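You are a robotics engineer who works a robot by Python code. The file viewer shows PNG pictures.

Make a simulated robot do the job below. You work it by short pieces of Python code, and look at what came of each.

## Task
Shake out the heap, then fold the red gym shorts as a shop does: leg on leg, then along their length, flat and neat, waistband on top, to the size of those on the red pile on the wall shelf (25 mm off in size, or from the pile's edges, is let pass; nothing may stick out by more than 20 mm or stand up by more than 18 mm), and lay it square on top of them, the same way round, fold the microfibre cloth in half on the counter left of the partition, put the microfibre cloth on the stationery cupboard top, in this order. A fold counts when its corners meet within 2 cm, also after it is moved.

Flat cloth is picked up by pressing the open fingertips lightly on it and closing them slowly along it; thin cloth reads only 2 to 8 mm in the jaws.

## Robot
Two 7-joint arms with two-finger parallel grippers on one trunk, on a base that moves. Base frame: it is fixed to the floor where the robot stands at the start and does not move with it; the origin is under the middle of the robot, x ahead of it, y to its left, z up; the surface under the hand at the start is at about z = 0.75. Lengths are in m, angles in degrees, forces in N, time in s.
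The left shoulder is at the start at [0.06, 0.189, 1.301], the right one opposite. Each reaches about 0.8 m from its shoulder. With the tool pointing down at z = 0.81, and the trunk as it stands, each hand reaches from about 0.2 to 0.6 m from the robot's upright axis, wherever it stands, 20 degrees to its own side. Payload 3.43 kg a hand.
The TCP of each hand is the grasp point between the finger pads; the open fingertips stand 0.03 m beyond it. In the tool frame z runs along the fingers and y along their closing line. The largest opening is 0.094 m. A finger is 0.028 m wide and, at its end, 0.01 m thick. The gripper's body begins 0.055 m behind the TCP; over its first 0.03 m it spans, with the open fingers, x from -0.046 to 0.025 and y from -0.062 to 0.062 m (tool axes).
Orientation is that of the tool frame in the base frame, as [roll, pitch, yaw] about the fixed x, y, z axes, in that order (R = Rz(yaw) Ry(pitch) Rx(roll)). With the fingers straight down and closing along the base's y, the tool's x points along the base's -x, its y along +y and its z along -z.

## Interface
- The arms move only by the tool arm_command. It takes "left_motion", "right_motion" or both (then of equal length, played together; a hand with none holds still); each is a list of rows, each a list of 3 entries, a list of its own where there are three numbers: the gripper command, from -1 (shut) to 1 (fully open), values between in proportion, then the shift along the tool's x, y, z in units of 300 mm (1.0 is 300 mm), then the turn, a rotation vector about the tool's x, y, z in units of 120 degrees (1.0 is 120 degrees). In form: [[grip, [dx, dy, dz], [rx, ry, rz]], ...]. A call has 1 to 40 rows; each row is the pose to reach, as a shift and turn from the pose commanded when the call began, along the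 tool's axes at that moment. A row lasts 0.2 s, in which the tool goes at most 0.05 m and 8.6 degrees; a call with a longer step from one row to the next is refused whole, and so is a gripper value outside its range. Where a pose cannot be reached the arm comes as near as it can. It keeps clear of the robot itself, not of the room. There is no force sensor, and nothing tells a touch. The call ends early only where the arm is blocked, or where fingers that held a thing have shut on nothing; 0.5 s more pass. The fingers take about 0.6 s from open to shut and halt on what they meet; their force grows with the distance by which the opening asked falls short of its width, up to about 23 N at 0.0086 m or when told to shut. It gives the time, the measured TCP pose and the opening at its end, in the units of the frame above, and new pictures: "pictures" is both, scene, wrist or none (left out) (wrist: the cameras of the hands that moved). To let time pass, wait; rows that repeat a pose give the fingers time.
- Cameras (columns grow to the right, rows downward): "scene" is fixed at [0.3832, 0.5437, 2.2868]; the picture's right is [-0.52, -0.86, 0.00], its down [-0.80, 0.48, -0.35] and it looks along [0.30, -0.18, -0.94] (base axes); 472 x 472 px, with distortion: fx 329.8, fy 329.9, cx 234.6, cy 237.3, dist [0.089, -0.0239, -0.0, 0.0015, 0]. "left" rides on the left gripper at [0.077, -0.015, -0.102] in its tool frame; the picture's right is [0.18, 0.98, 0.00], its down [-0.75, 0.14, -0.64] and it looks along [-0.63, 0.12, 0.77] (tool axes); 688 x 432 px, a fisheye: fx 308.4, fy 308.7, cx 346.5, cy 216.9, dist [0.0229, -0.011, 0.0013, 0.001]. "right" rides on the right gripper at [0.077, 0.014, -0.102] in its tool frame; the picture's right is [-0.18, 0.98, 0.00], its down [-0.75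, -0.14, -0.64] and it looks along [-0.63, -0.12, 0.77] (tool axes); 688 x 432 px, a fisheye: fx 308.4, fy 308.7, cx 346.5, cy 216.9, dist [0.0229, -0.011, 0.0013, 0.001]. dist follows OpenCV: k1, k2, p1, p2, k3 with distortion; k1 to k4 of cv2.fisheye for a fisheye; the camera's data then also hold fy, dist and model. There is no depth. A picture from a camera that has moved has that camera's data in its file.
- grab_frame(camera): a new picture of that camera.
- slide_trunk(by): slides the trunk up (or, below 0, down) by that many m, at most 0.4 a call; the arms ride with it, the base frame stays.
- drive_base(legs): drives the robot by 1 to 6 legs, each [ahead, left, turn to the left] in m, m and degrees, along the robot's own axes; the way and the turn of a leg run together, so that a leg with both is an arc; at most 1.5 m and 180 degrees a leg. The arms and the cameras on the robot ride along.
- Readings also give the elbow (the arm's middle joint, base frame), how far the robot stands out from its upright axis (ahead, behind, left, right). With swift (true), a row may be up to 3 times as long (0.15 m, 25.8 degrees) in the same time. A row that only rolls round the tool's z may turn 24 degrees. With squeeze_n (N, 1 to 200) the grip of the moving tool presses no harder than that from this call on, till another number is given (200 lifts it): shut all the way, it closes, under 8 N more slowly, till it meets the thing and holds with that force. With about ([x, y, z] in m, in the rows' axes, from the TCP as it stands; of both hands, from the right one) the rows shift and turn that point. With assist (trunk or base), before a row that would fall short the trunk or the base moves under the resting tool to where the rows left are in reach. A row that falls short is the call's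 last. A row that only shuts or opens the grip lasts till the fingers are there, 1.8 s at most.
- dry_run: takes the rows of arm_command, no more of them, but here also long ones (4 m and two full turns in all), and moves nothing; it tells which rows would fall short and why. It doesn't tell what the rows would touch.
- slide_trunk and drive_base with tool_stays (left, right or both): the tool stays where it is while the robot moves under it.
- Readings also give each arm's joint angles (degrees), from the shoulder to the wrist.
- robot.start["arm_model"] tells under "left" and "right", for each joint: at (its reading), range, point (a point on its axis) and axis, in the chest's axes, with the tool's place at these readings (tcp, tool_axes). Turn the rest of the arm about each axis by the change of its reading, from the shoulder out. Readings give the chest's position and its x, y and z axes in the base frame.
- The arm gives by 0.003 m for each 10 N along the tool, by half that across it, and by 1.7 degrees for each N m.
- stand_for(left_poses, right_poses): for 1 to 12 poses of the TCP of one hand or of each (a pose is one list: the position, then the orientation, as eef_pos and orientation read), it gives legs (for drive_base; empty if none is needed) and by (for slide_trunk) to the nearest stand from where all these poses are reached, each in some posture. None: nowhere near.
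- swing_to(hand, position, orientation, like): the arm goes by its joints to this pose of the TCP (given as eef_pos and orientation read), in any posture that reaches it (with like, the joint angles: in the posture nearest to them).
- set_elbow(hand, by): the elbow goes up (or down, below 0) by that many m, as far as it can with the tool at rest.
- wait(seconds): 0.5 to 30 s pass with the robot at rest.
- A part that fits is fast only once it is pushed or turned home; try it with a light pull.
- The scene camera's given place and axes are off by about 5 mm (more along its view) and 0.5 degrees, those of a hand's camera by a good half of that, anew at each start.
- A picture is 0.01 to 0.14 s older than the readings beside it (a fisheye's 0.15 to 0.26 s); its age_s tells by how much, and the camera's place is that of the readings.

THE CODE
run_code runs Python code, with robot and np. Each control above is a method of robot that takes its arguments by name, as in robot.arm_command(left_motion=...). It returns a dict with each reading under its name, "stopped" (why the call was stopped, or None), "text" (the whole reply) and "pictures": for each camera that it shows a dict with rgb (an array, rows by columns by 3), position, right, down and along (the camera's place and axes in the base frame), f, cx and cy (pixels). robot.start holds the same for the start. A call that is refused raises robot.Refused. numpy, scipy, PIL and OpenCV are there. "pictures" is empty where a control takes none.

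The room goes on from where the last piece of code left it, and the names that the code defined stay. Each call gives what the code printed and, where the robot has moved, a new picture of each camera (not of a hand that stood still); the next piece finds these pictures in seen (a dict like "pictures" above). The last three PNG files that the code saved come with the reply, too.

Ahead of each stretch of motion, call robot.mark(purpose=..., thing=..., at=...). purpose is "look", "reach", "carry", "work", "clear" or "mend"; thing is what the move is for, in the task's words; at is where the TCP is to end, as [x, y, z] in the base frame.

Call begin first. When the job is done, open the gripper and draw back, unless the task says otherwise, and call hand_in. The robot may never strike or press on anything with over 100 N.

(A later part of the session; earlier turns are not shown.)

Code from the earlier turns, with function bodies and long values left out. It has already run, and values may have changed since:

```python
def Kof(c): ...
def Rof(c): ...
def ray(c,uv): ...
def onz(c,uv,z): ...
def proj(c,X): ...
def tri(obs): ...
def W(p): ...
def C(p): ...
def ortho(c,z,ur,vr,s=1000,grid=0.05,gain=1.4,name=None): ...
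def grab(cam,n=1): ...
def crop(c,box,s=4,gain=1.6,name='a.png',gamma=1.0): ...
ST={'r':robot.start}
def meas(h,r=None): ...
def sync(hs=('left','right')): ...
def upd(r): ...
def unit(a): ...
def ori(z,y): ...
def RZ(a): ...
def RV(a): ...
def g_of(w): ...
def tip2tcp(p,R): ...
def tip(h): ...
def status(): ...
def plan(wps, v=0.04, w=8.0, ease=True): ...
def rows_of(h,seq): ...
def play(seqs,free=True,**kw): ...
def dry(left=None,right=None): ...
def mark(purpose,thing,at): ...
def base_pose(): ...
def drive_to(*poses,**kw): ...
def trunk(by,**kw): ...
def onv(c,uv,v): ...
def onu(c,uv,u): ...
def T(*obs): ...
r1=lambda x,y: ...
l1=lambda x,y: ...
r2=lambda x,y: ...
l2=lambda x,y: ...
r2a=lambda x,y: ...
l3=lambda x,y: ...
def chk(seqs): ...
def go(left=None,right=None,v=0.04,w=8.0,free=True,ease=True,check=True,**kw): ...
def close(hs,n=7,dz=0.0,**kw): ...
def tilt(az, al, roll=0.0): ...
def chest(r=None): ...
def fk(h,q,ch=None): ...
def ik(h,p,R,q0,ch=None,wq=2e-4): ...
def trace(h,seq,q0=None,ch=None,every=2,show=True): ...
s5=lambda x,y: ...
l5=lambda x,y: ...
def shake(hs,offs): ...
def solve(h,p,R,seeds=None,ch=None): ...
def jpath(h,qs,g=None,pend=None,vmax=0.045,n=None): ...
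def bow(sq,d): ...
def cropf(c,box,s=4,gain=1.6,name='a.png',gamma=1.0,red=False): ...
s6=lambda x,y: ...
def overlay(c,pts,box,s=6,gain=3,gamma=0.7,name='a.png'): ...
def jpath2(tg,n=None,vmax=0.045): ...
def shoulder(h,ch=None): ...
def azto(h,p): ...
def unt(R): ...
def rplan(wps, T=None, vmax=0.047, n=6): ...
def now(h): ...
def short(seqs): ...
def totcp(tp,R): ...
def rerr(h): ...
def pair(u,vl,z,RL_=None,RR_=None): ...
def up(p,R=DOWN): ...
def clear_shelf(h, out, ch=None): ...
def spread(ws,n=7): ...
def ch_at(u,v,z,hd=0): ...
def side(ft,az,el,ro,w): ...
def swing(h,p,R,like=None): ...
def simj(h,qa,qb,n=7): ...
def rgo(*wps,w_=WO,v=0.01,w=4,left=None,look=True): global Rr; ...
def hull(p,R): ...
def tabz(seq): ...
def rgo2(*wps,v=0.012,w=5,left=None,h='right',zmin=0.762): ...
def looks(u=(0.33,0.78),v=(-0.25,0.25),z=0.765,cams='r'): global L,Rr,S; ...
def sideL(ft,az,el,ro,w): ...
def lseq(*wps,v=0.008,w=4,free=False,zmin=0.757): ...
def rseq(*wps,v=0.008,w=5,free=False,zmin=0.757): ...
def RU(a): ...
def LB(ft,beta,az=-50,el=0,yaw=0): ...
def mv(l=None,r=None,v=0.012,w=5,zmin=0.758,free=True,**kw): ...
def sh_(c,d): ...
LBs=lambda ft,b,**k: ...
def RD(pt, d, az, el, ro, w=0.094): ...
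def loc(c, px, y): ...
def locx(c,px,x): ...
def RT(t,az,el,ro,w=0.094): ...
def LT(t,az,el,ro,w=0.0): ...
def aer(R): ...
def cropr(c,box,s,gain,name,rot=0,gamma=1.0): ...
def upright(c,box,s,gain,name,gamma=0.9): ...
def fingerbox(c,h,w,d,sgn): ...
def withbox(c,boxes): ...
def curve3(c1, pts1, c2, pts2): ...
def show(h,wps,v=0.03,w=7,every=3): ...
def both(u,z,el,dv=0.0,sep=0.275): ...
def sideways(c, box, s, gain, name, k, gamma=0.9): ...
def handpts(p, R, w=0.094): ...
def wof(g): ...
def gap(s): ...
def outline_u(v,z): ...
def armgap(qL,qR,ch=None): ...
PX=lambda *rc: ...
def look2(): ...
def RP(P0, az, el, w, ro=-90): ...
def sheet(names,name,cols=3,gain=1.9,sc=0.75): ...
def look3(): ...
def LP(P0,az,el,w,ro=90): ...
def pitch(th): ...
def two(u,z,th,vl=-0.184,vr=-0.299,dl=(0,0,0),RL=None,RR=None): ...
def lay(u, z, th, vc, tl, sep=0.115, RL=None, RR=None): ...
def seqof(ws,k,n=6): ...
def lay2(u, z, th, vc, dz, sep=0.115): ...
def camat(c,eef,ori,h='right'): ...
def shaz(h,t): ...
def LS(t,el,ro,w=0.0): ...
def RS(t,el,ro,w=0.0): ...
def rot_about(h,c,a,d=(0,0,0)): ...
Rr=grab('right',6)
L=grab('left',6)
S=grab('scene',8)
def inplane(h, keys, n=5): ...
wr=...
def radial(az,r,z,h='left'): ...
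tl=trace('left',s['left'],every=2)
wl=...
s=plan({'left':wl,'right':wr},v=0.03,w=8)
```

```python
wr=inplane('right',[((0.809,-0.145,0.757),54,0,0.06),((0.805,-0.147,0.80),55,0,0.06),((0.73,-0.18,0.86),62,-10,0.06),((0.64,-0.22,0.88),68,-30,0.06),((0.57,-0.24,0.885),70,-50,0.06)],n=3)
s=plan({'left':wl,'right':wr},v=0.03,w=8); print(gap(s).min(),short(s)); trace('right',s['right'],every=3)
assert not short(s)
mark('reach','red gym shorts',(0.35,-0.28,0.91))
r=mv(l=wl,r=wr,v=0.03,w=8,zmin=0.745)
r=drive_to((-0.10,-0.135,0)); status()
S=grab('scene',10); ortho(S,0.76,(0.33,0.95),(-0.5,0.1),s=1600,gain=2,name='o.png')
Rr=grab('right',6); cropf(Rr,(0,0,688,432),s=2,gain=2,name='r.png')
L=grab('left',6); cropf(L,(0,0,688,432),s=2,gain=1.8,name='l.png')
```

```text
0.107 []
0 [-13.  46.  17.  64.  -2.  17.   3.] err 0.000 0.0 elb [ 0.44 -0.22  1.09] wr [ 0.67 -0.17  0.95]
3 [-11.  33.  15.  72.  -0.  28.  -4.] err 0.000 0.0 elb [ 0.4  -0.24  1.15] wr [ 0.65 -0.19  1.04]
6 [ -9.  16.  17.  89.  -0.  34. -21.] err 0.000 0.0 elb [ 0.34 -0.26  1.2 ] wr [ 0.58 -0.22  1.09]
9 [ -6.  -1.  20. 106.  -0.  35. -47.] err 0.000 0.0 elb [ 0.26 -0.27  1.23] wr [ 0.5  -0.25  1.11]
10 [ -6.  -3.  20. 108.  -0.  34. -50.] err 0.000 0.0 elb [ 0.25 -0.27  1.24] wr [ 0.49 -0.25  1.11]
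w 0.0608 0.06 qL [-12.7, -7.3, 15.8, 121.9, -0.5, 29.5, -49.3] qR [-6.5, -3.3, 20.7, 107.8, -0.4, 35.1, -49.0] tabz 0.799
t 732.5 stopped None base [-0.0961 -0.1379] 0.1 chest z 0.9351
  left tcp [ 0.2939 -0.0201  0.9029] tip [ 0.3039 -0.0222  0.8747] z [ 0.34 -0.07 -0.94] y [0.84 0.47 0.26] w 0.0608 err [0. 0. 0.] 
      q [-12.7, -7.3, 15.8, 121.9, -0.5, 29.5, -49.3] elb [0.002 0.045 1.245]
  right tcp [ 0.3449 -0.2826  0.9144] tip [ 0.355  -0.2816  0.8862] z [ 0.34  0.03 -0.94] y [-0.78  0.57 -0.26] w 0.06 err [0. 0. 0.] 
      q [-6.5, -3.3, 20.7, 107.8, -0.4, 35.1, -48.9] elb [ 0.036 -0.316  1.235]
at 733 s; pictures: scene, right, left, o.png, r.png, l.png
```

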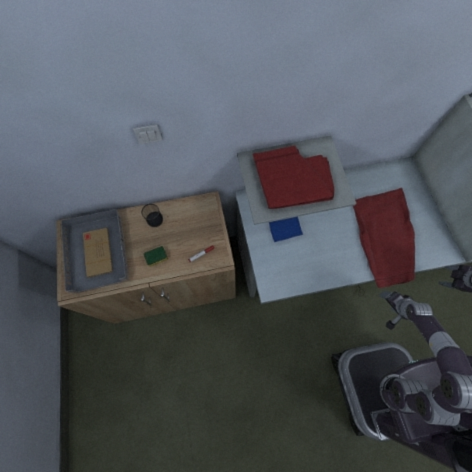

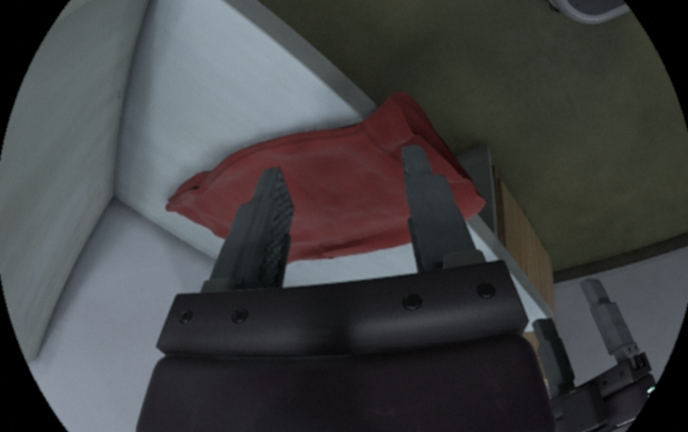

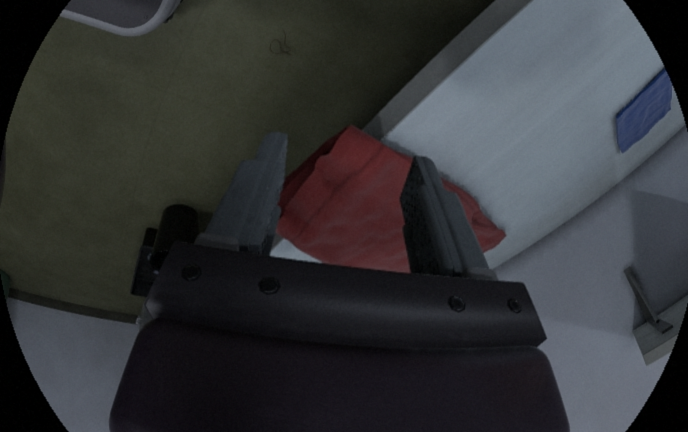

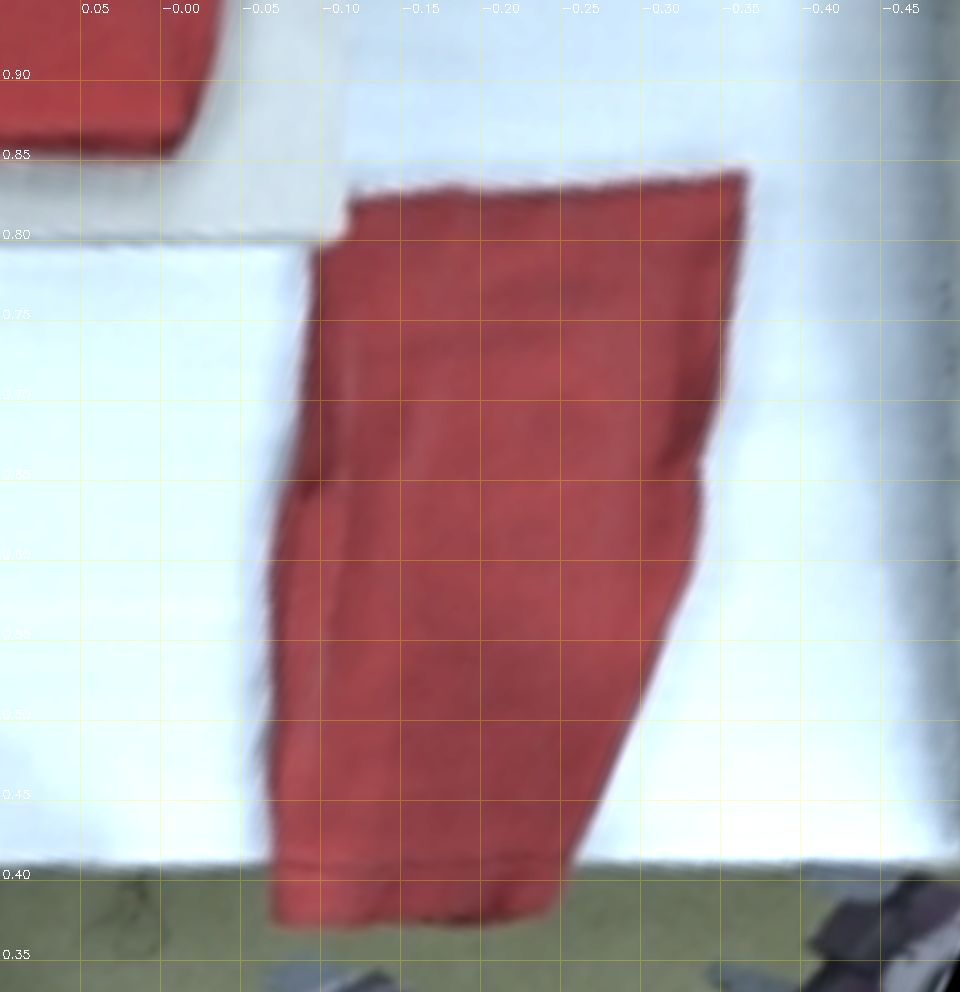

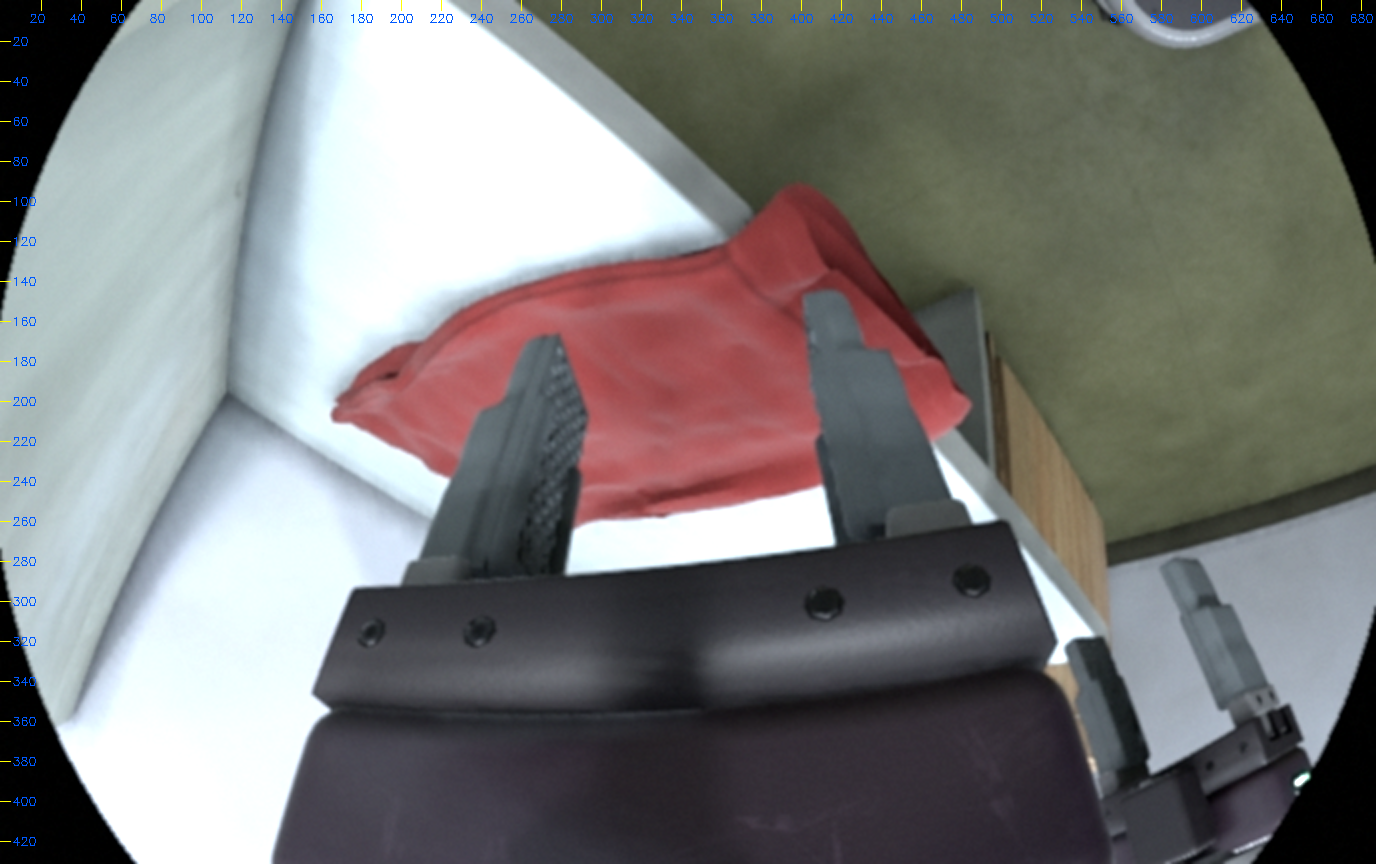

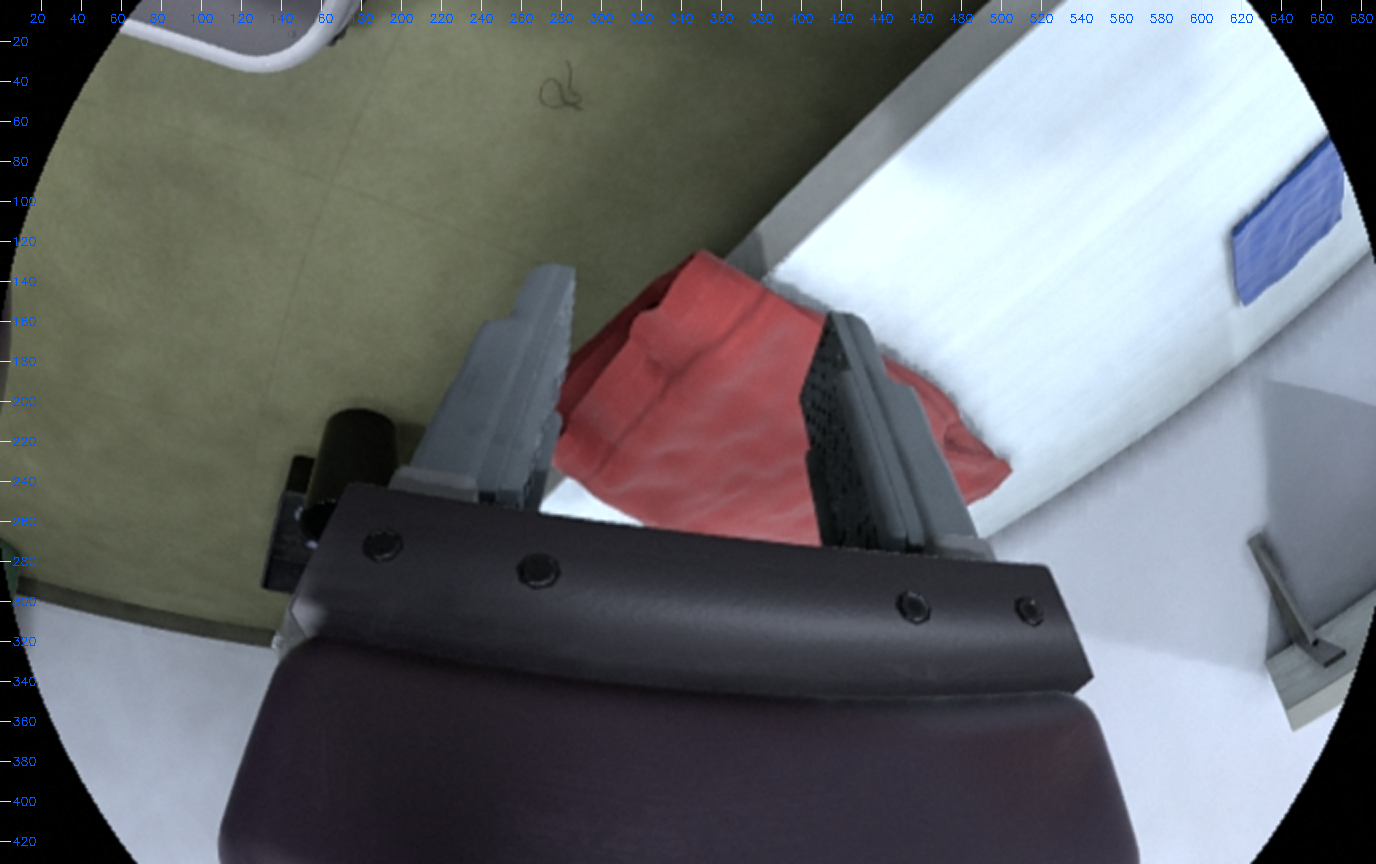

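```python
def band(u,z,th,vc=-0.1425,sep=0.11,azl=-26,azr=30,w=0.0):
    A=pitch(th)@tilt(azl,90,90); B=pitch(th)@tilt(azr,90,-90); g=(g_of(w) if w>0.009 else -1.0)
    return (up(np.array([u,vc+sep/2,z]),A),A,g),(up(np.array([u,vc-sep/2,z]),B),B,g)
def simpath(keys,qL,qR,pr=True,**kw):
    # keys: (u,z,th,base u,base v,chest z,vc)
    K=np.array(keys,float); out=[]
    for a,b in zip(K[:-1],K[1:]):
        for t in np.linspace(0,1,5)[1:]:
            k=a+(b-a)*t; ch=ch_at(k[3],k[4],k[5]); l,r=band(*k[:3],vc=k[6],**kw)
            qL,eL,rL=ik('left',l[0],l[1],qL,ch); qR,eR,rR=ik('right',r[0],r[1],qR,ch)
            out.append((qL,qR,max(eL,eR),max(rL,rR)))
        if pr:
            wl_=fk('left',qL,ch)[0]; wr_=fk('right',qR,ch)[0]
            print(b[:6].round(3),'L',qL.round(0),'R',qR.round(0),'err %.3f %.1f'%(max(o[2] for o in out[-4:]),max(o[3] for o in out[-4:])),'wr',wl_[5].round(2),wr_[5].round(2),'shelf',clear_shelf('left',[(qL,0,0)],ch))
    return out
l,r=band(0.40,0.762,3)
qL0,_,_=ik('left',l[0],l[1],np.array([-10,20,40,90,-20,-70,-90.])); qR0,_,_=ik('right',r[0],r[1],np.array([-10,20,40,90,-20,-70,-90.])); print(qL0.round(0),qR0.round(0))
B0=(-0.096,-0.138)
keys=[(0.40,0.762,3,*B0,0.935,-0.1425),(0.39,0.85,30,*B0,0.935,-0.1425),(0.385,0.95,50,*B0,0.935,-0.1425),(0.385,1.02,60,*B0,0.935,-0.1425),
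(0.385,1.02,60,*B0,1.10,-0.1425),(0.45,1.0,75,*B0,1.10,-0.1425),(0.45,1.0,75,0.02,-0.138,1.10,-0.1425),(0.54,0.93,85,0.02,-0.138,1.10,-0.1425),(0.54,0.93,85,0.22,-0.138,1.10,-0.1425),(0.62,0.85,97,0.22,-0.138,1.10,-0.1425),(0.665,0.785,110,0.22,-0.138,1.10,-0.1425)]
o=simpath(keys,qL0,qR0)
```

```text
[-10.  27.  61. 100. -16. -95. -91.] [ -2.  28.  61.  99. -28. -94. -92.]
[ 0.39   0.85  30.    -0.096 -0.138  0.935] L [ -9.   1.  36. 124. -26. -46. -67.] R [ -2.   2.  36. 123. -39. -49. -61.] err 0.000 0.0 wr [0.21 0.02 0.96] [ 0.21 -0.31  0.95] shelf 0.382
[ 0.385  0.95  50.    -0.096 -0.138  0.935] L [  -8.    5.   -3.  126. -113.  -23.   31.] R [  -2.    4.    2.  124. -108.  -31.   22.] err 0.000 0.0 wr [0.25 0.02 1.11] [ 0.25 -0.32  1.11] shelf 0.34
[ 0.385  1.02  60.    -0.096 -0.138  0.935] L [  -7.    9.  -12.  111. -147.  -44.   72.] R [  -2.    7.   -8.  110. -139.  -48.   61.] err 0.000 0.0 wr [0.28 0.02 1.2 ] [ 0.28 -0.32  1.2 ] shelf 0.326
[ 0.385  1.02  60.    -0.096 -0.138  1.1  ] L [  -7.   12.    9.  121. -105.  -23.   22.] R [  -2.   12.   12.  119. -102.  -30.   16.] err 0.000 0.0 wr [0.28 0.02 1.2 ] [ 0.28 -0.32  1.2 ] shelf 0.326
[ 0.45   1.    75.    -0.096 -0.138  1.1  ] L [  -5.   34.   -2.   98. -140.  -41.   63.] R [  -1.   33.    1.   96. -134.  -44.   55.] err 0.000 0.0 wr [0.4  0.02 1.2 ] [ 0.4  -0.32  1.2 ] shelf 0.261
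[ 0.45   1.    75.     0.02  -0.138  1.1  ] L [  -7.   14.    5.  123. -128.  -31.   50.] R [  -2.   13.    8.  122. -123.  -36.   40.] err 0.000 0.0 wr [0.4  0.02 1.2 ] [ 0.4  -0.32  1.2 ] shelf 0.261
[ 0.54   0.93  85.     0.02  -0.138  1.1  ] L [  -5.   41.    1.   96. -140.  -42.   64.] R [  -1.   40.    3.   95. -135.  -45.   57.] err 0.000 0.0 wr [0.52 0.02 1.14] [ 0.52 -0.32  1.13] shelf 0.159
[ 0.54   0.93  85.     0.22  -0.138  1.1  ] L [  -9.    7.   19.  134. -111.  -27.   33.] R [  -2.    8.   21.  133. -109.  -32.   24.] err 0.000 0.0 wr [0.52 0.02 1.14] [ 0.52 -0.32  1.13] shelf 0.159
[ 0.62   0.85  97.     0.22  -0.138  1.1  ] L [  -6.   38.   12.  110. -130.  -35.   52.] R [  -1.   38.   15.  109. -126.  -39.   45.] err 0.000 0.0 wr [0.65 0.02 1.06] [ 0.64 -0.32  1.05] shelf 0.042
[  0.665   0.785 110.      0.22   -0.138   1.1  ] L [  -5.   62.    5.   85. -144.  -52.   71.] R [  -1.   62.    7.   84. -141.  -54.   66.] err 0.000 0.0 wr [0.74 0.02 0.98] [ 0.73 -0.32  0.98] shelf 0.024
at 733 s; pictures: none, as the robot has not moved
```

```python
for azl,azr,vc,bu,bv,cz,th in [(-16,38,-0.15,0.22,-0.2,1.10,108),(-16,38,-0.15,0.24,-0.2,1.13,108),(-18,38,-0.165,0.24,-0.2,1.13,108),(-18,38,-0.165,0.24,-0.2,1.14,112),(-14,40,-0.15,0.24,-0.2,1.15,108),(-14,40,-0.15,0.24,-0.15,1.15,108)]:
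    ch=ch_at(bu,bv,cz); l,r=band(0.65,0.785,th,vc=vc,azl=azl,azr=azr)
    qL,eL,rL=ik('left',l[0],l[1],np.array([-5,62,5,85,-144,-52,71.]),ch); qR,eR,rR=ik('right',r[0],r[1],np.array([-1,62,7,84,-141,-54,66.]),ch)
    print(azl,azr,vc,bu,bv,cz,th,qL.round(0),qR.round(0),round(max(eL,eR),3),'shelf',clear_shelf('left',[(qL,0,0)],ch),'wr',fk('left',qL,ch)[0][5].round(3),fk('right',qR,ch)[0][5].round(3),'gap',gap({'left':[l],'right':[r]}))
print(ST['r']['stands out'])
```

```text
-16 38 -0.15 0.22 -0.2 1.1 108 [  -3.   57.    6.   91. -156.  -46.   76.] [  -5.   60.   11.   88. -125.  -51.   54.] 0.0 shelf 0.073 wr [ 0.72 -0.03  1.  ] [ 0.707 -0.35   0.961] gap [0.086]
-16 38 -0.15 0.24 -0.2 1.13 108 [  -3.   59.    9.   93. -153.  -40.   72.] [  -5.   61.   15.   88. -121.  -48.   48.] 0.0 shelf 0.073 wr [ 0.72 -0.03  1.  ] [ 0.707 -0.35   0.961] gap [0.086]
-18 38 -0.165 0.24 -0.2 1.13 108 [  -4.   59.    9.   93. -150.  -40.   70.] [  -3.   61.   15.   88. -123.  -48.   48.] 0.0 shelf 0.08 wr [ 0.719 -0.037  0.998] [ 0.707 -0.365  0.961] gap [0.086]
-18 38 -0.165 0.24 -0.2 1.14 112 [  -4.   63.    7.   88. -152.  -46.   74.] [  -3.   66.   12.   85. -127.  -52.   54.] 0.0 shelf 0.079 wr [ 0.734 -0.037  0.992] [ 0.719 -0.365  0.957] gap [0.086]
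-14 40 -0.15 0.24 -0.2 1.15 108 [  -4.   62.    9.   91. -155.  -39.   74.] [  -4.   65.   15.   85. -119.  -49.   45.] 0.0 shelf 0.081 wr [ 0.72  -0.038  1.002] [ 0.706 -0.356  0.956] gap [0.086]
-14 40 -0.15 0.24 -0.15 1.15 108 [ -11.   62.    8.   89. -152.  -39.   78.] [   3.   65.   15.   86. -125.  -50.   44.] 0.0 shelf 0.075 wr [ 0.72  -0.038  1.002] [ 0.706 -0.356  0.956] gap [0.086]
[0.49, 0.24, 0.27, 0.27]
at 733 s; pictures: none, as the robot has not moved
```

```python
def simpath(keys,qL,qR,pr=True):
    # keys: (u,z,th,base u,base v,chest z,vc,azl,azr)
    K=np.array(keys,float); out=[]
    for a,b in zip(K[:-1],K[1:]):
        for t in np.linspace(0,1,7)[1:]:
            k=a+(b-a)*t; ch=ch_at(k[3],k[4],k[5]); l,r=band(*k[:3],vc=k[6],azl=k[7],azr=k[8])
            qL,eL,rL=ik('left',l[0],l[1],qL,ch); qR,eR,rR=ik('right',r[0],r[1],qR,ch)
            out.append((qL,qR,max(eL,eR),max(rL,rR)))
        if pr:
            wl_=fk('left',qL,ch)[0]; wr_=fk('right',qR,ch)[0]
            print(b[:6].round(3),'L',qL.round(0),'R',qR.round(0),'err %.3f %.1f'%(max(o[2] for o in out[-6:]),max(o[3] for o in out[-6:])),'J6max',max(o[0][5] for o in out[-6:]).round(0),'shelf',clear_shelf('left',[(qL,0,0)],ch))
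    return out
vc=-0.1425
l,r=band(0.40,0.762,3,azl=-24,azr=32)
qL0,_,_=ik('left',l[0],l[1],qL0); qR0,_,_=ik('right',r[0],r[1],qR0)
keys=[(0.40,0.762,3,*B0,0.935,vc,-24,32),(0.395,0.82,32,*B0,0.935,vc,-24,32),(0.395,1.02,32,*B0,1.135,vc,-24,32),(0.42,1.02,60,*B0,1.135,vc,-24,32),(0.47,0.985,80,*B0,1.135,vc,-22,32),
(0.47,0.985,80,0.09,-0.17,1.135,vc,-22,32),(0.56,0.895,92,0.09,-0.17,1.135,vc,-17,32),(0.56,0.895,92,0.24,-0.185,1.135,vc,-17,32),(0.615,0.835,100,0.24,-0.185,1.135,vc,-13,32),(0.65,0.785,110,0.24,-0.185,1.135,vc,-12,32)]
o=simpath(keys,qL0,qR0)
```

```text
[ 0.395  0.82  32.    -0.096 -0.138  0.935] L [-10.   5.  39. 121. -21. -46. -70.] R [ -0.   8.  39. 119. -42. -52. -61.] err 0.000 0.0 J6max -46.0 shelf 0.394
[ 0.395  1.02  32.    -0.096 -0.138  1.135] L [-10.   5.  39. 121. -21. -46. -70.] R [ -0.   8.  39. 119. -42. -52. -61.] err 0.000 0.0 J6max -46.0 shelf 0.327
[ 0.42   1.02  60.    -0.096 -0.138  1.135] L [ -7.  25.   1. 119. -97. -20.  14.] R [ -0.  23.  10. 113. -96. -32.   8.] err 0.000 0.0 J6max -20.0 shelf 0.295
[ 0.47   0.985 80.    -0.096 -0.138  1.135] L [  -6.   47.   -9.   92. -148.  -42.   72.] R [  -0.   46.   -2.   89. -134.  -48.   56.] err 0.000 0.0 J6max -22.0 shelf 0.241
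[ 0.47   0.985 80.     0.09  -0.17   1.135] L [  -4.   17.    2.  134. -124.  -26.   41.] R [  -7.   15.   13.  128. -107.  -32.   27.] err 0.000 0.0 J6max -26.0 shelf 0.241
[ 0.56   0.895 92.     0.09  -0.17   1.135] L [  -5.   47.   -3.  105. -149.  -35.   70.] R [  -5.   46.    6.  100. -126.  -41.   50.] err 0.000 0.0 J6max -26.0 shelf 0.13
[ 0.56   0.895 92.     0.24  -0.185  1.135] L [  -5.   24.   16.  131. -118.  -19.   35.] R [-10.  23.  26. 124. -93. -32.  16.] err 0.000 0.0 J6max -19.0 shelf 0.13
[  0.615   0.835 100.      0.24   -0.185   1.135] L [  -7.   47.    5.  115. -146.  -26.   65.] R [  -8.   45.   17.  107. -112.  -36.   36.] err 0.000 0.0 J6max -20.0 shelf 0.082
[  0.65    0.785 110.      0.24   -0.185   1.135] L [  -6.   65.   -0.   95. -159.  -42.   80.] R [  -7.   64.    9.   89. -129.  -47.   58.] err 0.000 0.0 J6max -28.0 shelf 0.079
at 733 s; pictures: none, as the robot has not moved
```

```python
pl=LT((0.325,-0.055,0.775),-24,5,90,0.06); pr=RT((0.325,-0.243,0.775),32,5,-90,0.06)
qs={}
for h,p,q0 in (('left',pl,qL0),('right',pr,qR0)):
    q1,e,_=ik(h,p[0],p[1],q0); qs[h]=q1; qa=np.array(ST['r'][h+'_joint angles']); print(h,q1.round(0),e)
    for t in np.linspace(0,1,7):
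        pts,R=fk(h,qa+(q1-qa)*t); H=handpts(pts[-1],R,0.06); print('  ',(pts[-1]+0.03*R[:,2]).round(3),'umax',H[:,0].max().round(3),'zmin of u>0.37',(H[H[:,0]>0.37][:,2].min().round(3) if (H[:,0]>0.37).any() else None))
```

```text
left [  -5.   19.   68.  114.  -19. -105.  -97.] 3.223783012047103e-06
   [ 0.303 -0.021  0.876] umax 0.346 zmin of u>0.37 None
   [ 0.352 -0.023  0.835] umax 0.391 zmin of u>0.37 0.845
   [ 0.384 -0.029  0.802] umax 0.416 zmin of u>0.37 0.817
   [ 0.395 -0.039  0.777] umax 0.424 zmin of u>0.37 0.742
   [ 0.388 -0.05   0.763] umax 0.412 zmin of u>0.37 0.724
   [ 0.363 -0.057  0.762] umax 0.38 zmin of u>0.37 0.79
   [ 0.325 -0.055  0.775] umax 0.334 zmin of u>0.37 None
right [  15.   19.   66.  112.  -47.  -97. -102.] 4.898677314257399e-06
   [ 0.353 -0.28   0.887] umax 0.397 zmin of u>0.37 0.895
   [ 0.398 -0.309  0.839] umax 0.436 zmin of u>0.37 0.827
   [ 0.422 -0.319  0.798] umax 0.455 zmin of u>0.37 0.77
   [ 0.424 -0.309  0.765] umax 0.454 zmin of u>0.37 0.733
   [ 0.405 -0.286  0.747] umax 0.431 zmin of u>0.37 0.711
   [ 0.37  -0.259  0.75 ] umax 0.389 zmin of u>0.37 0.778
   [ 0.325 -0.243  0.775] umax 0.336 zmin of u>0.37 None
at 733 s; pictures: none, as the robot has not moved
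```

```python
pl=LT((0.35,-0.035,0.87),-18,30,80,0.06); pr=RT((0.35,-0.262,0.87),20,30,-80,0.06)
for h,p,q0 in (('left',pl,np.array([-8,0,36,124,-10,-36,-70.])),('right',pr,np.array([-2,0,36,124,-20,-36,-70.]))):
    q1,e,_=ik(h,p[0],p[1],q0); qs[h]=q1; qa=np.array(ST['r'][h+'_joint angles']); print(h,q1.round(0),e)
    for t in np.linspace(0,1,5):
        pts,R=fk(h,qa+(q1-qa)*t); H=handpts(pts[-1],R,0.06); print('  ',(pts[-1]+0.03*R[:,2]).round(3),'umax',H[:,0].max().round(3),'zmin',H[:,2].min().round(3))
```

```text
left [ -8. -12.  34. 135. -14. -38. -74.] 1.922253820169183e-06
   [ 0.303 -0.021  0.876] umax 0.346 zmin 0.861
   [ 0.328 -0.016  0.863] umax 0.367 zmin 0.841
   [ 0.345 -0.017  0.858] umax 0.379 zmin 0.83
   [ 0.353 -0.024  0.861] umax 0.382 zmin 0.827
   [ 0.35  -0.035  0.87 ] umax 0.375 zmin 0.832
right [  2. -11.  33. 136. -31. -40. -67.] 3.2009304696410074e-06
   [ 0.353 -0.28   0.887] umax 0.397 zmin 0.873
   [ 0.372 -0.302  0.87 ] umax 0.41 zmin 0.848
   [ 0.379 -0.306  0.863] umax 0.412 zmin 0.834
   [ 0.372 -0.291  0.862] umax 0.4 zmin 0.828
   [ 0.35  -0.262  0.87 ] umax 0.376 zmin 0.832
at 733 s; pictures: none, as the robot has not moved
```

```python
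mark('reach','red gym shorts',(0.31,-0.05,0.77))
r=swing('left',pl[0],pl[1],qs['left']); print(r['stopped'],r['left_joint angles'])
mark('reach','red gym shorts',(0.31,-0.25,0.77))
r=swing('right',pr[0],pr[1],qs['right']); print(r['stopped'],r['right_joint angles'])
wl=[LT((0.335,-0.05,0.82),-22,16,87,0.07),LT((0.34,-0.062,0.765),-24,4,90,0.08)]; wr=[RT((0.335,-0.25,0.82),27,16,-87,0.07),RT((0.34,-0.235,0.765),32,4,-90,0.08)]
r=mv(l=wl,r=wr,v=0.025,w=6,zmin=0.6)
Rr=grab('right',8); L=grab('left',8)
sideways(L,(150,0,560,300),3,2,'l.png',1); sideways(Rr,(130,0,540,300),3,2,'r.png',3)
```

```text
None [-7.5, -12.9, 35.6, 135.1, -14.7, -38.4, -73.8]
None [2.1, -12.3, 34.8, 135.7, -30.3, -40.3, -67.5]
w 0.0787 0.0783 qL [-7.0, 17.0, 73.4, 106.3, -17.3, -102.0, -94.7] qR [11.1, 20.0, 68.8, 105.7, -43.2, -96.4, -99.8] tabz 9
at 738 s; pictures: scene, right, left, l.png, r.png
```

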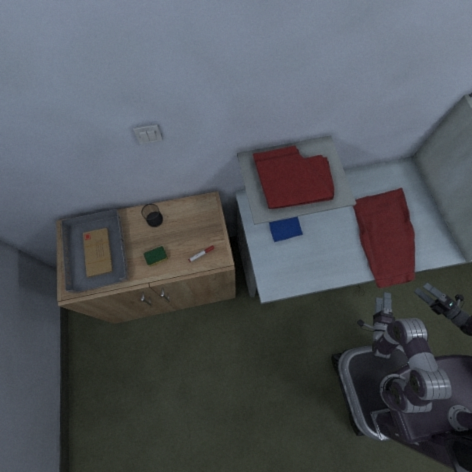

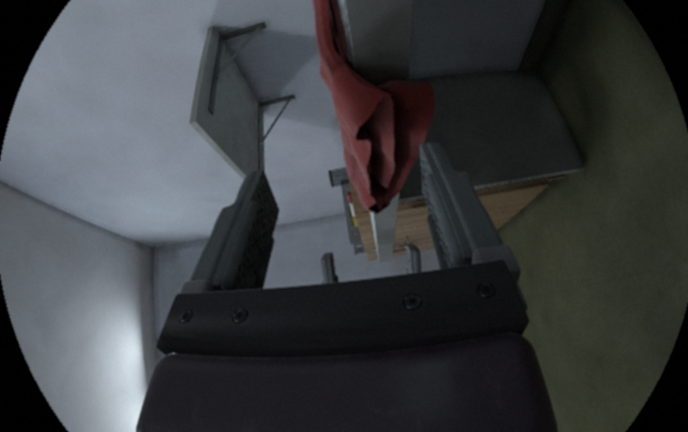

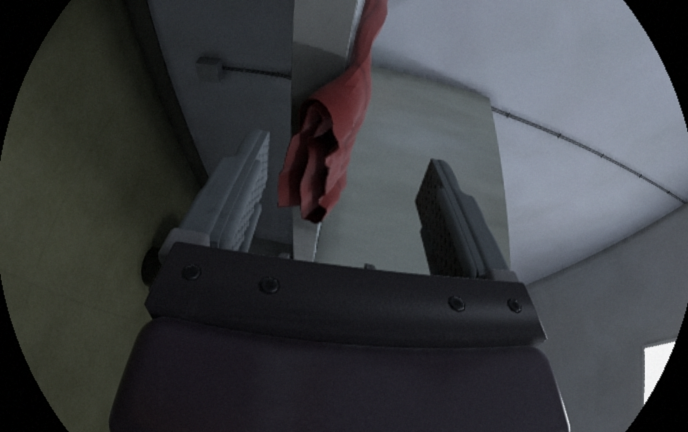

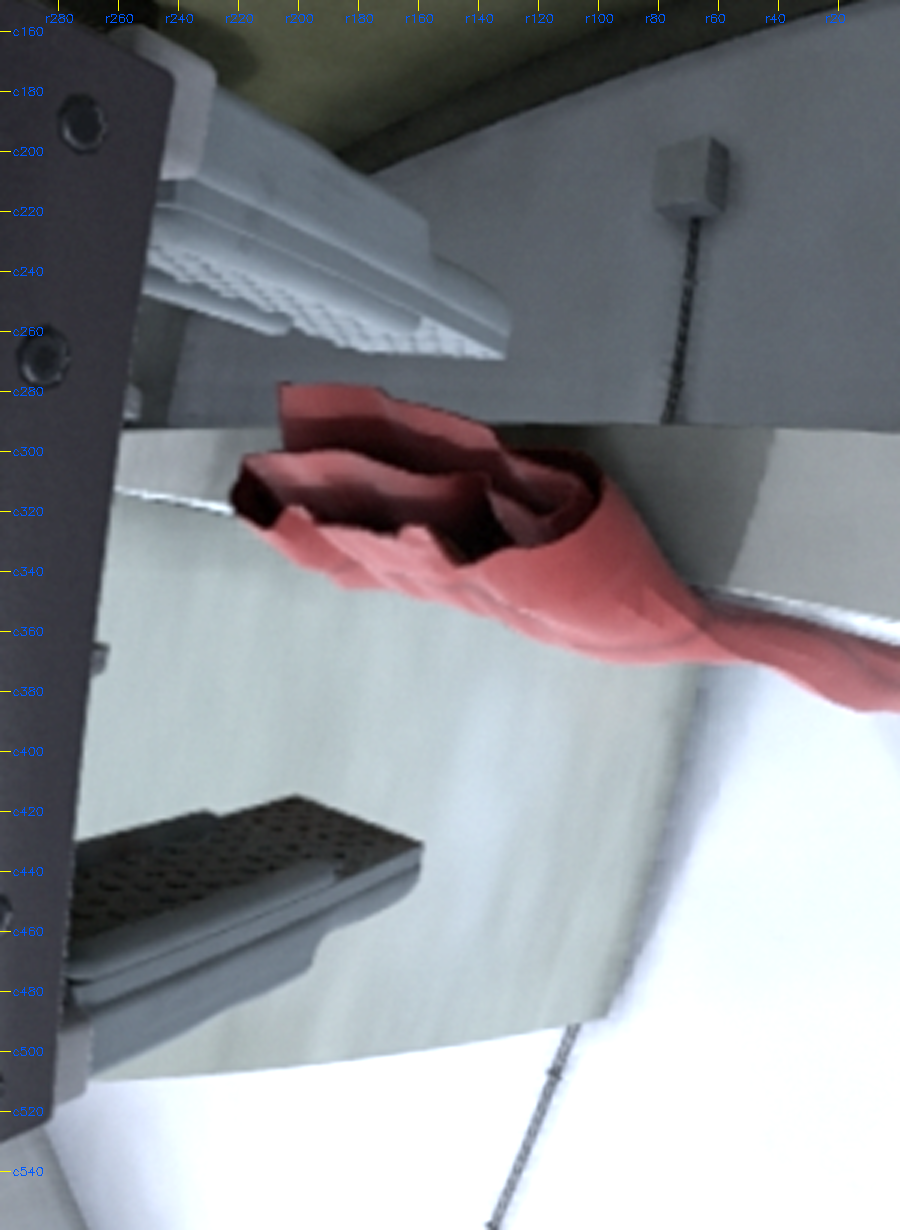

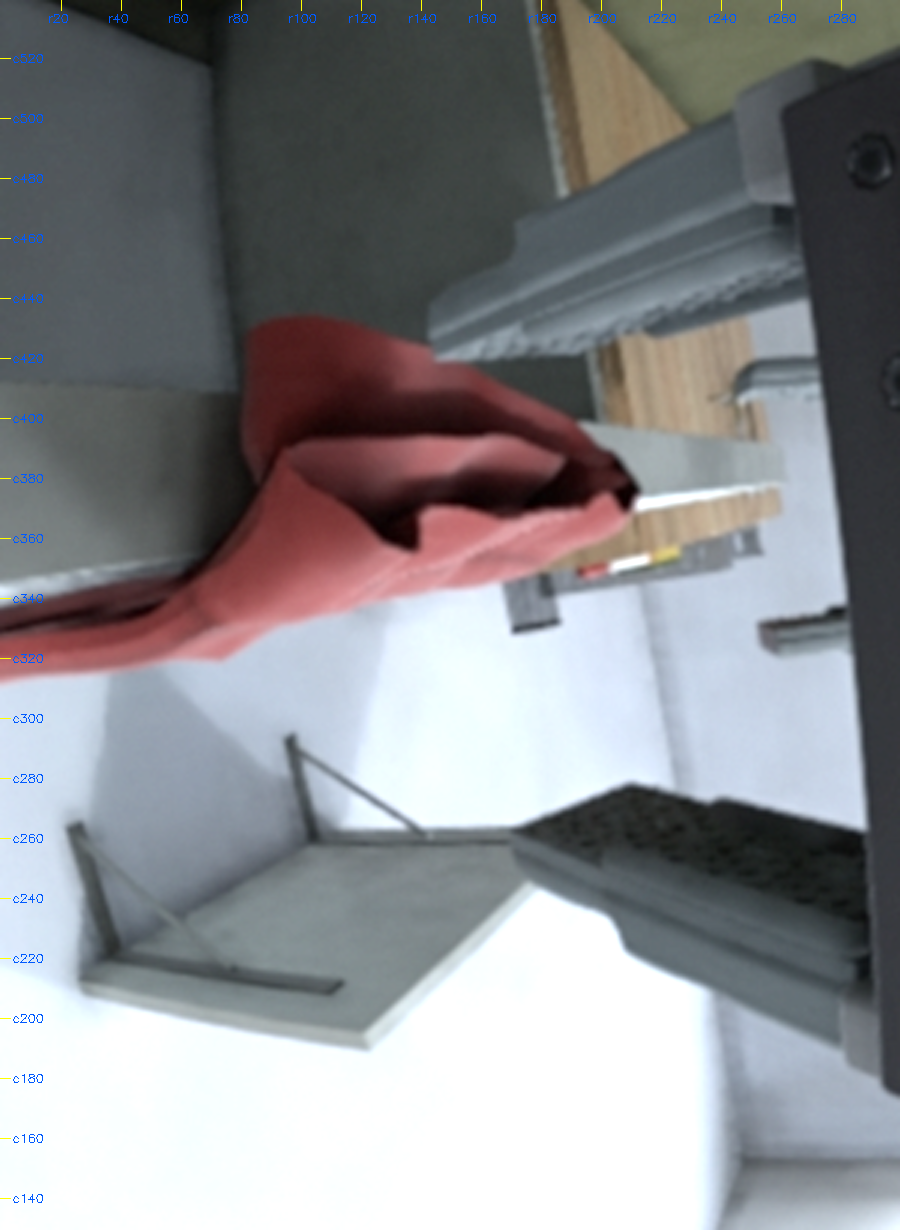

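```python
print('upper hip',T((L,(315,222)),(Rr,(388,96))))
print('lower hip',T((L,(278,206)),(Rr,(428,86))))
print('left end',T((L,(310,99)),(Rr,(376,212))))
print('top wave1',T((L,(319,198)),(Rr,(370,140))))
print('top wave2',T((L,(326,161)),(Rr,(374,200))))
print('low kink',T((L,(279,173)),(Rr,(420,150))))
sideways(L,(240,30,400,260),6,2.2,'l.png',-1); sideways(Rr,(290,20,460,240),6,2.2,'r.png',1)
```

```text
upper hip (array([ 0.384 , -0.2334,  0.7418]), [0.0081, 0.0081])
lower hip (array([ 0.3919, -0.2266,  0.7076]), [0.001, 0.001])
left end (array([ 0.3759, -0.0558,  0.7433]), [0.0046, 0.0046])
top wave1 (array([ 0.3869, -0.184 ,  0.7484]), [0.0023, 0.0023])
top wave2 (array([ 0.3717, -0.1054,  0.7511]), [0.0018, 0.0018])
low kink (array([ 0.3873, -0.1573,  0.7106]), [0.0037, 0.0037])
at 738 s; pictures: l.png, r.png
```

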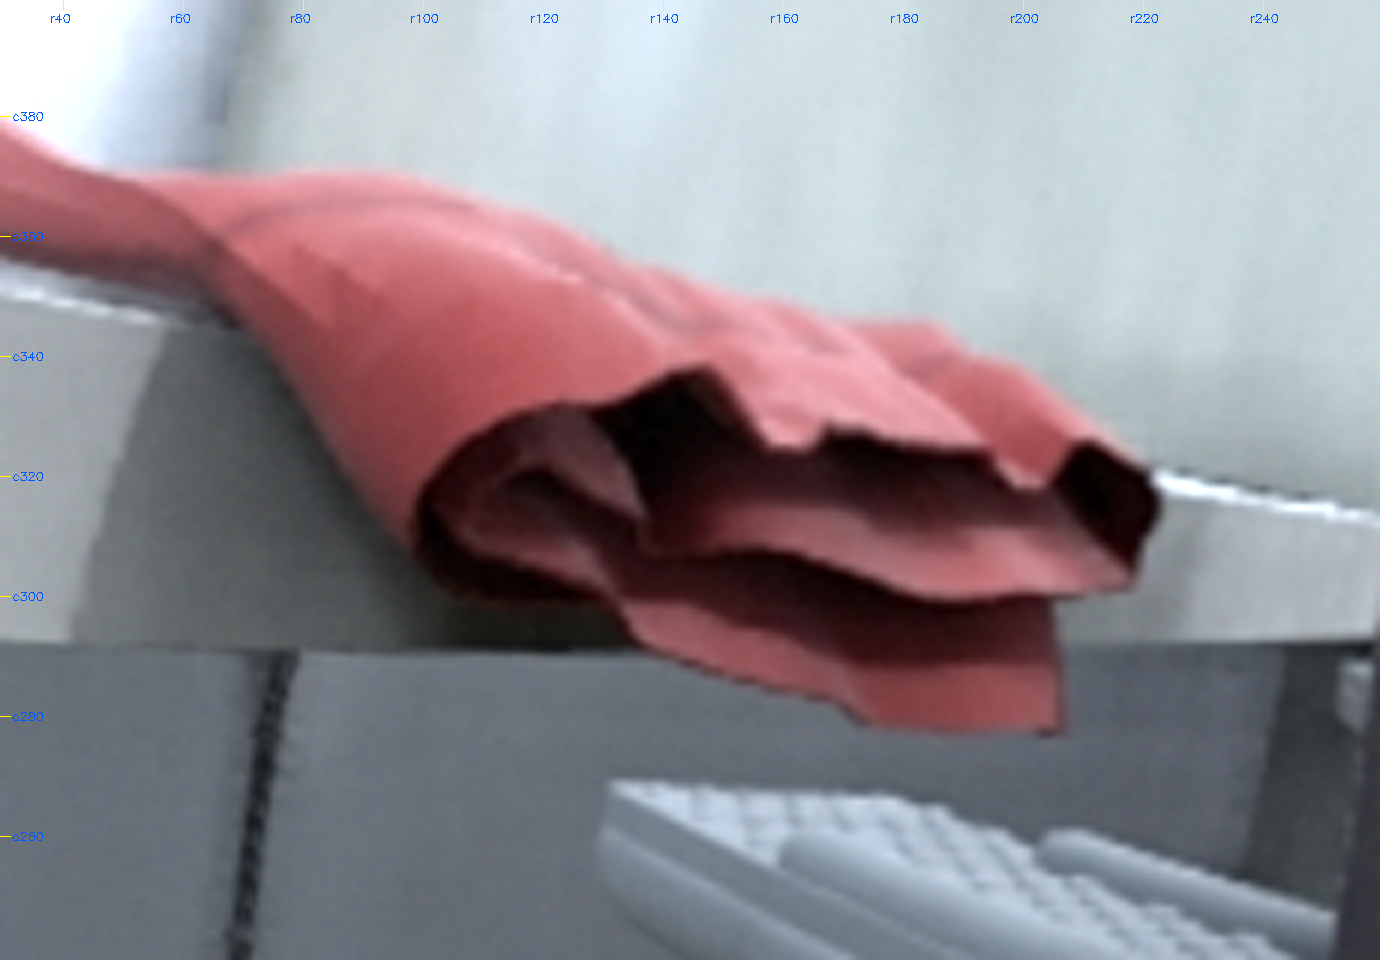

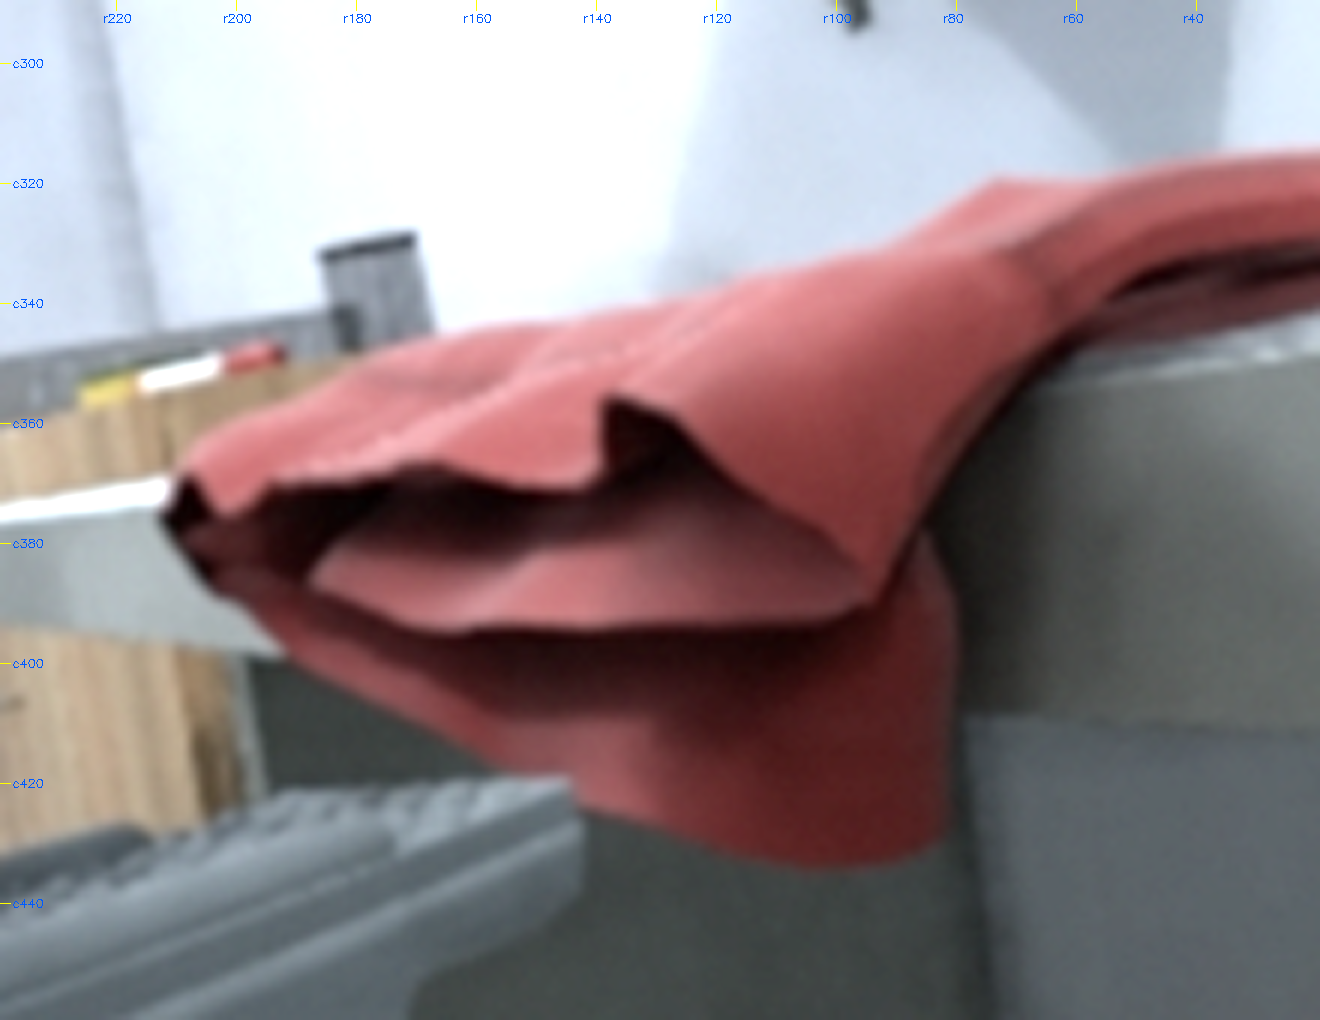

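```python
mark('reach','red gym shorts',(0.385,-0.14,0.745))
wl=[LP((0.365,-0.071,0.706),-24,0,0.092),LP((0.407,-0.090,0.706),-24,0,0.092)]
wr=[RP((0.365,-0.224,0.694),32,0,0.094),RP((0.407,-0.198,0.694),32,0,0.094)]
s=plan({'left':wl,'right':wr},v=0.014,w=5); print(gap(s),short(s))
r=mv(l=wl,r=wr,v=[0.018,0.011],w=5,zmin=0.6,free=False); print(ST['err'])
Rr=grab('right',6); L=grab('left',6)
sideways(L,(200,30,480,290),4.5,2.2,'l.png',-1); sideways(Rr,(210,20,490,280),4.5,2.2,'r.png',1)
```

```text
[0.143 0.138 0.129 0.118 0.104 0.089 0.083] []
w 0.0916 0.0939 qL [-11.8, 27.1, 68.6, 90.7, -12.4, -96.2, -91.4] qR [-0.6, 32.4, 65.1, 89.1, -31.6, -95.7, -93.4] tabz 9
{'left': array([-0.0001,  0.    , -0.0002]), 'right': array([0.0001, 0.0001, 0.0001])}
at 740 s; pictures: scene, right, left, l.png, r.png
```

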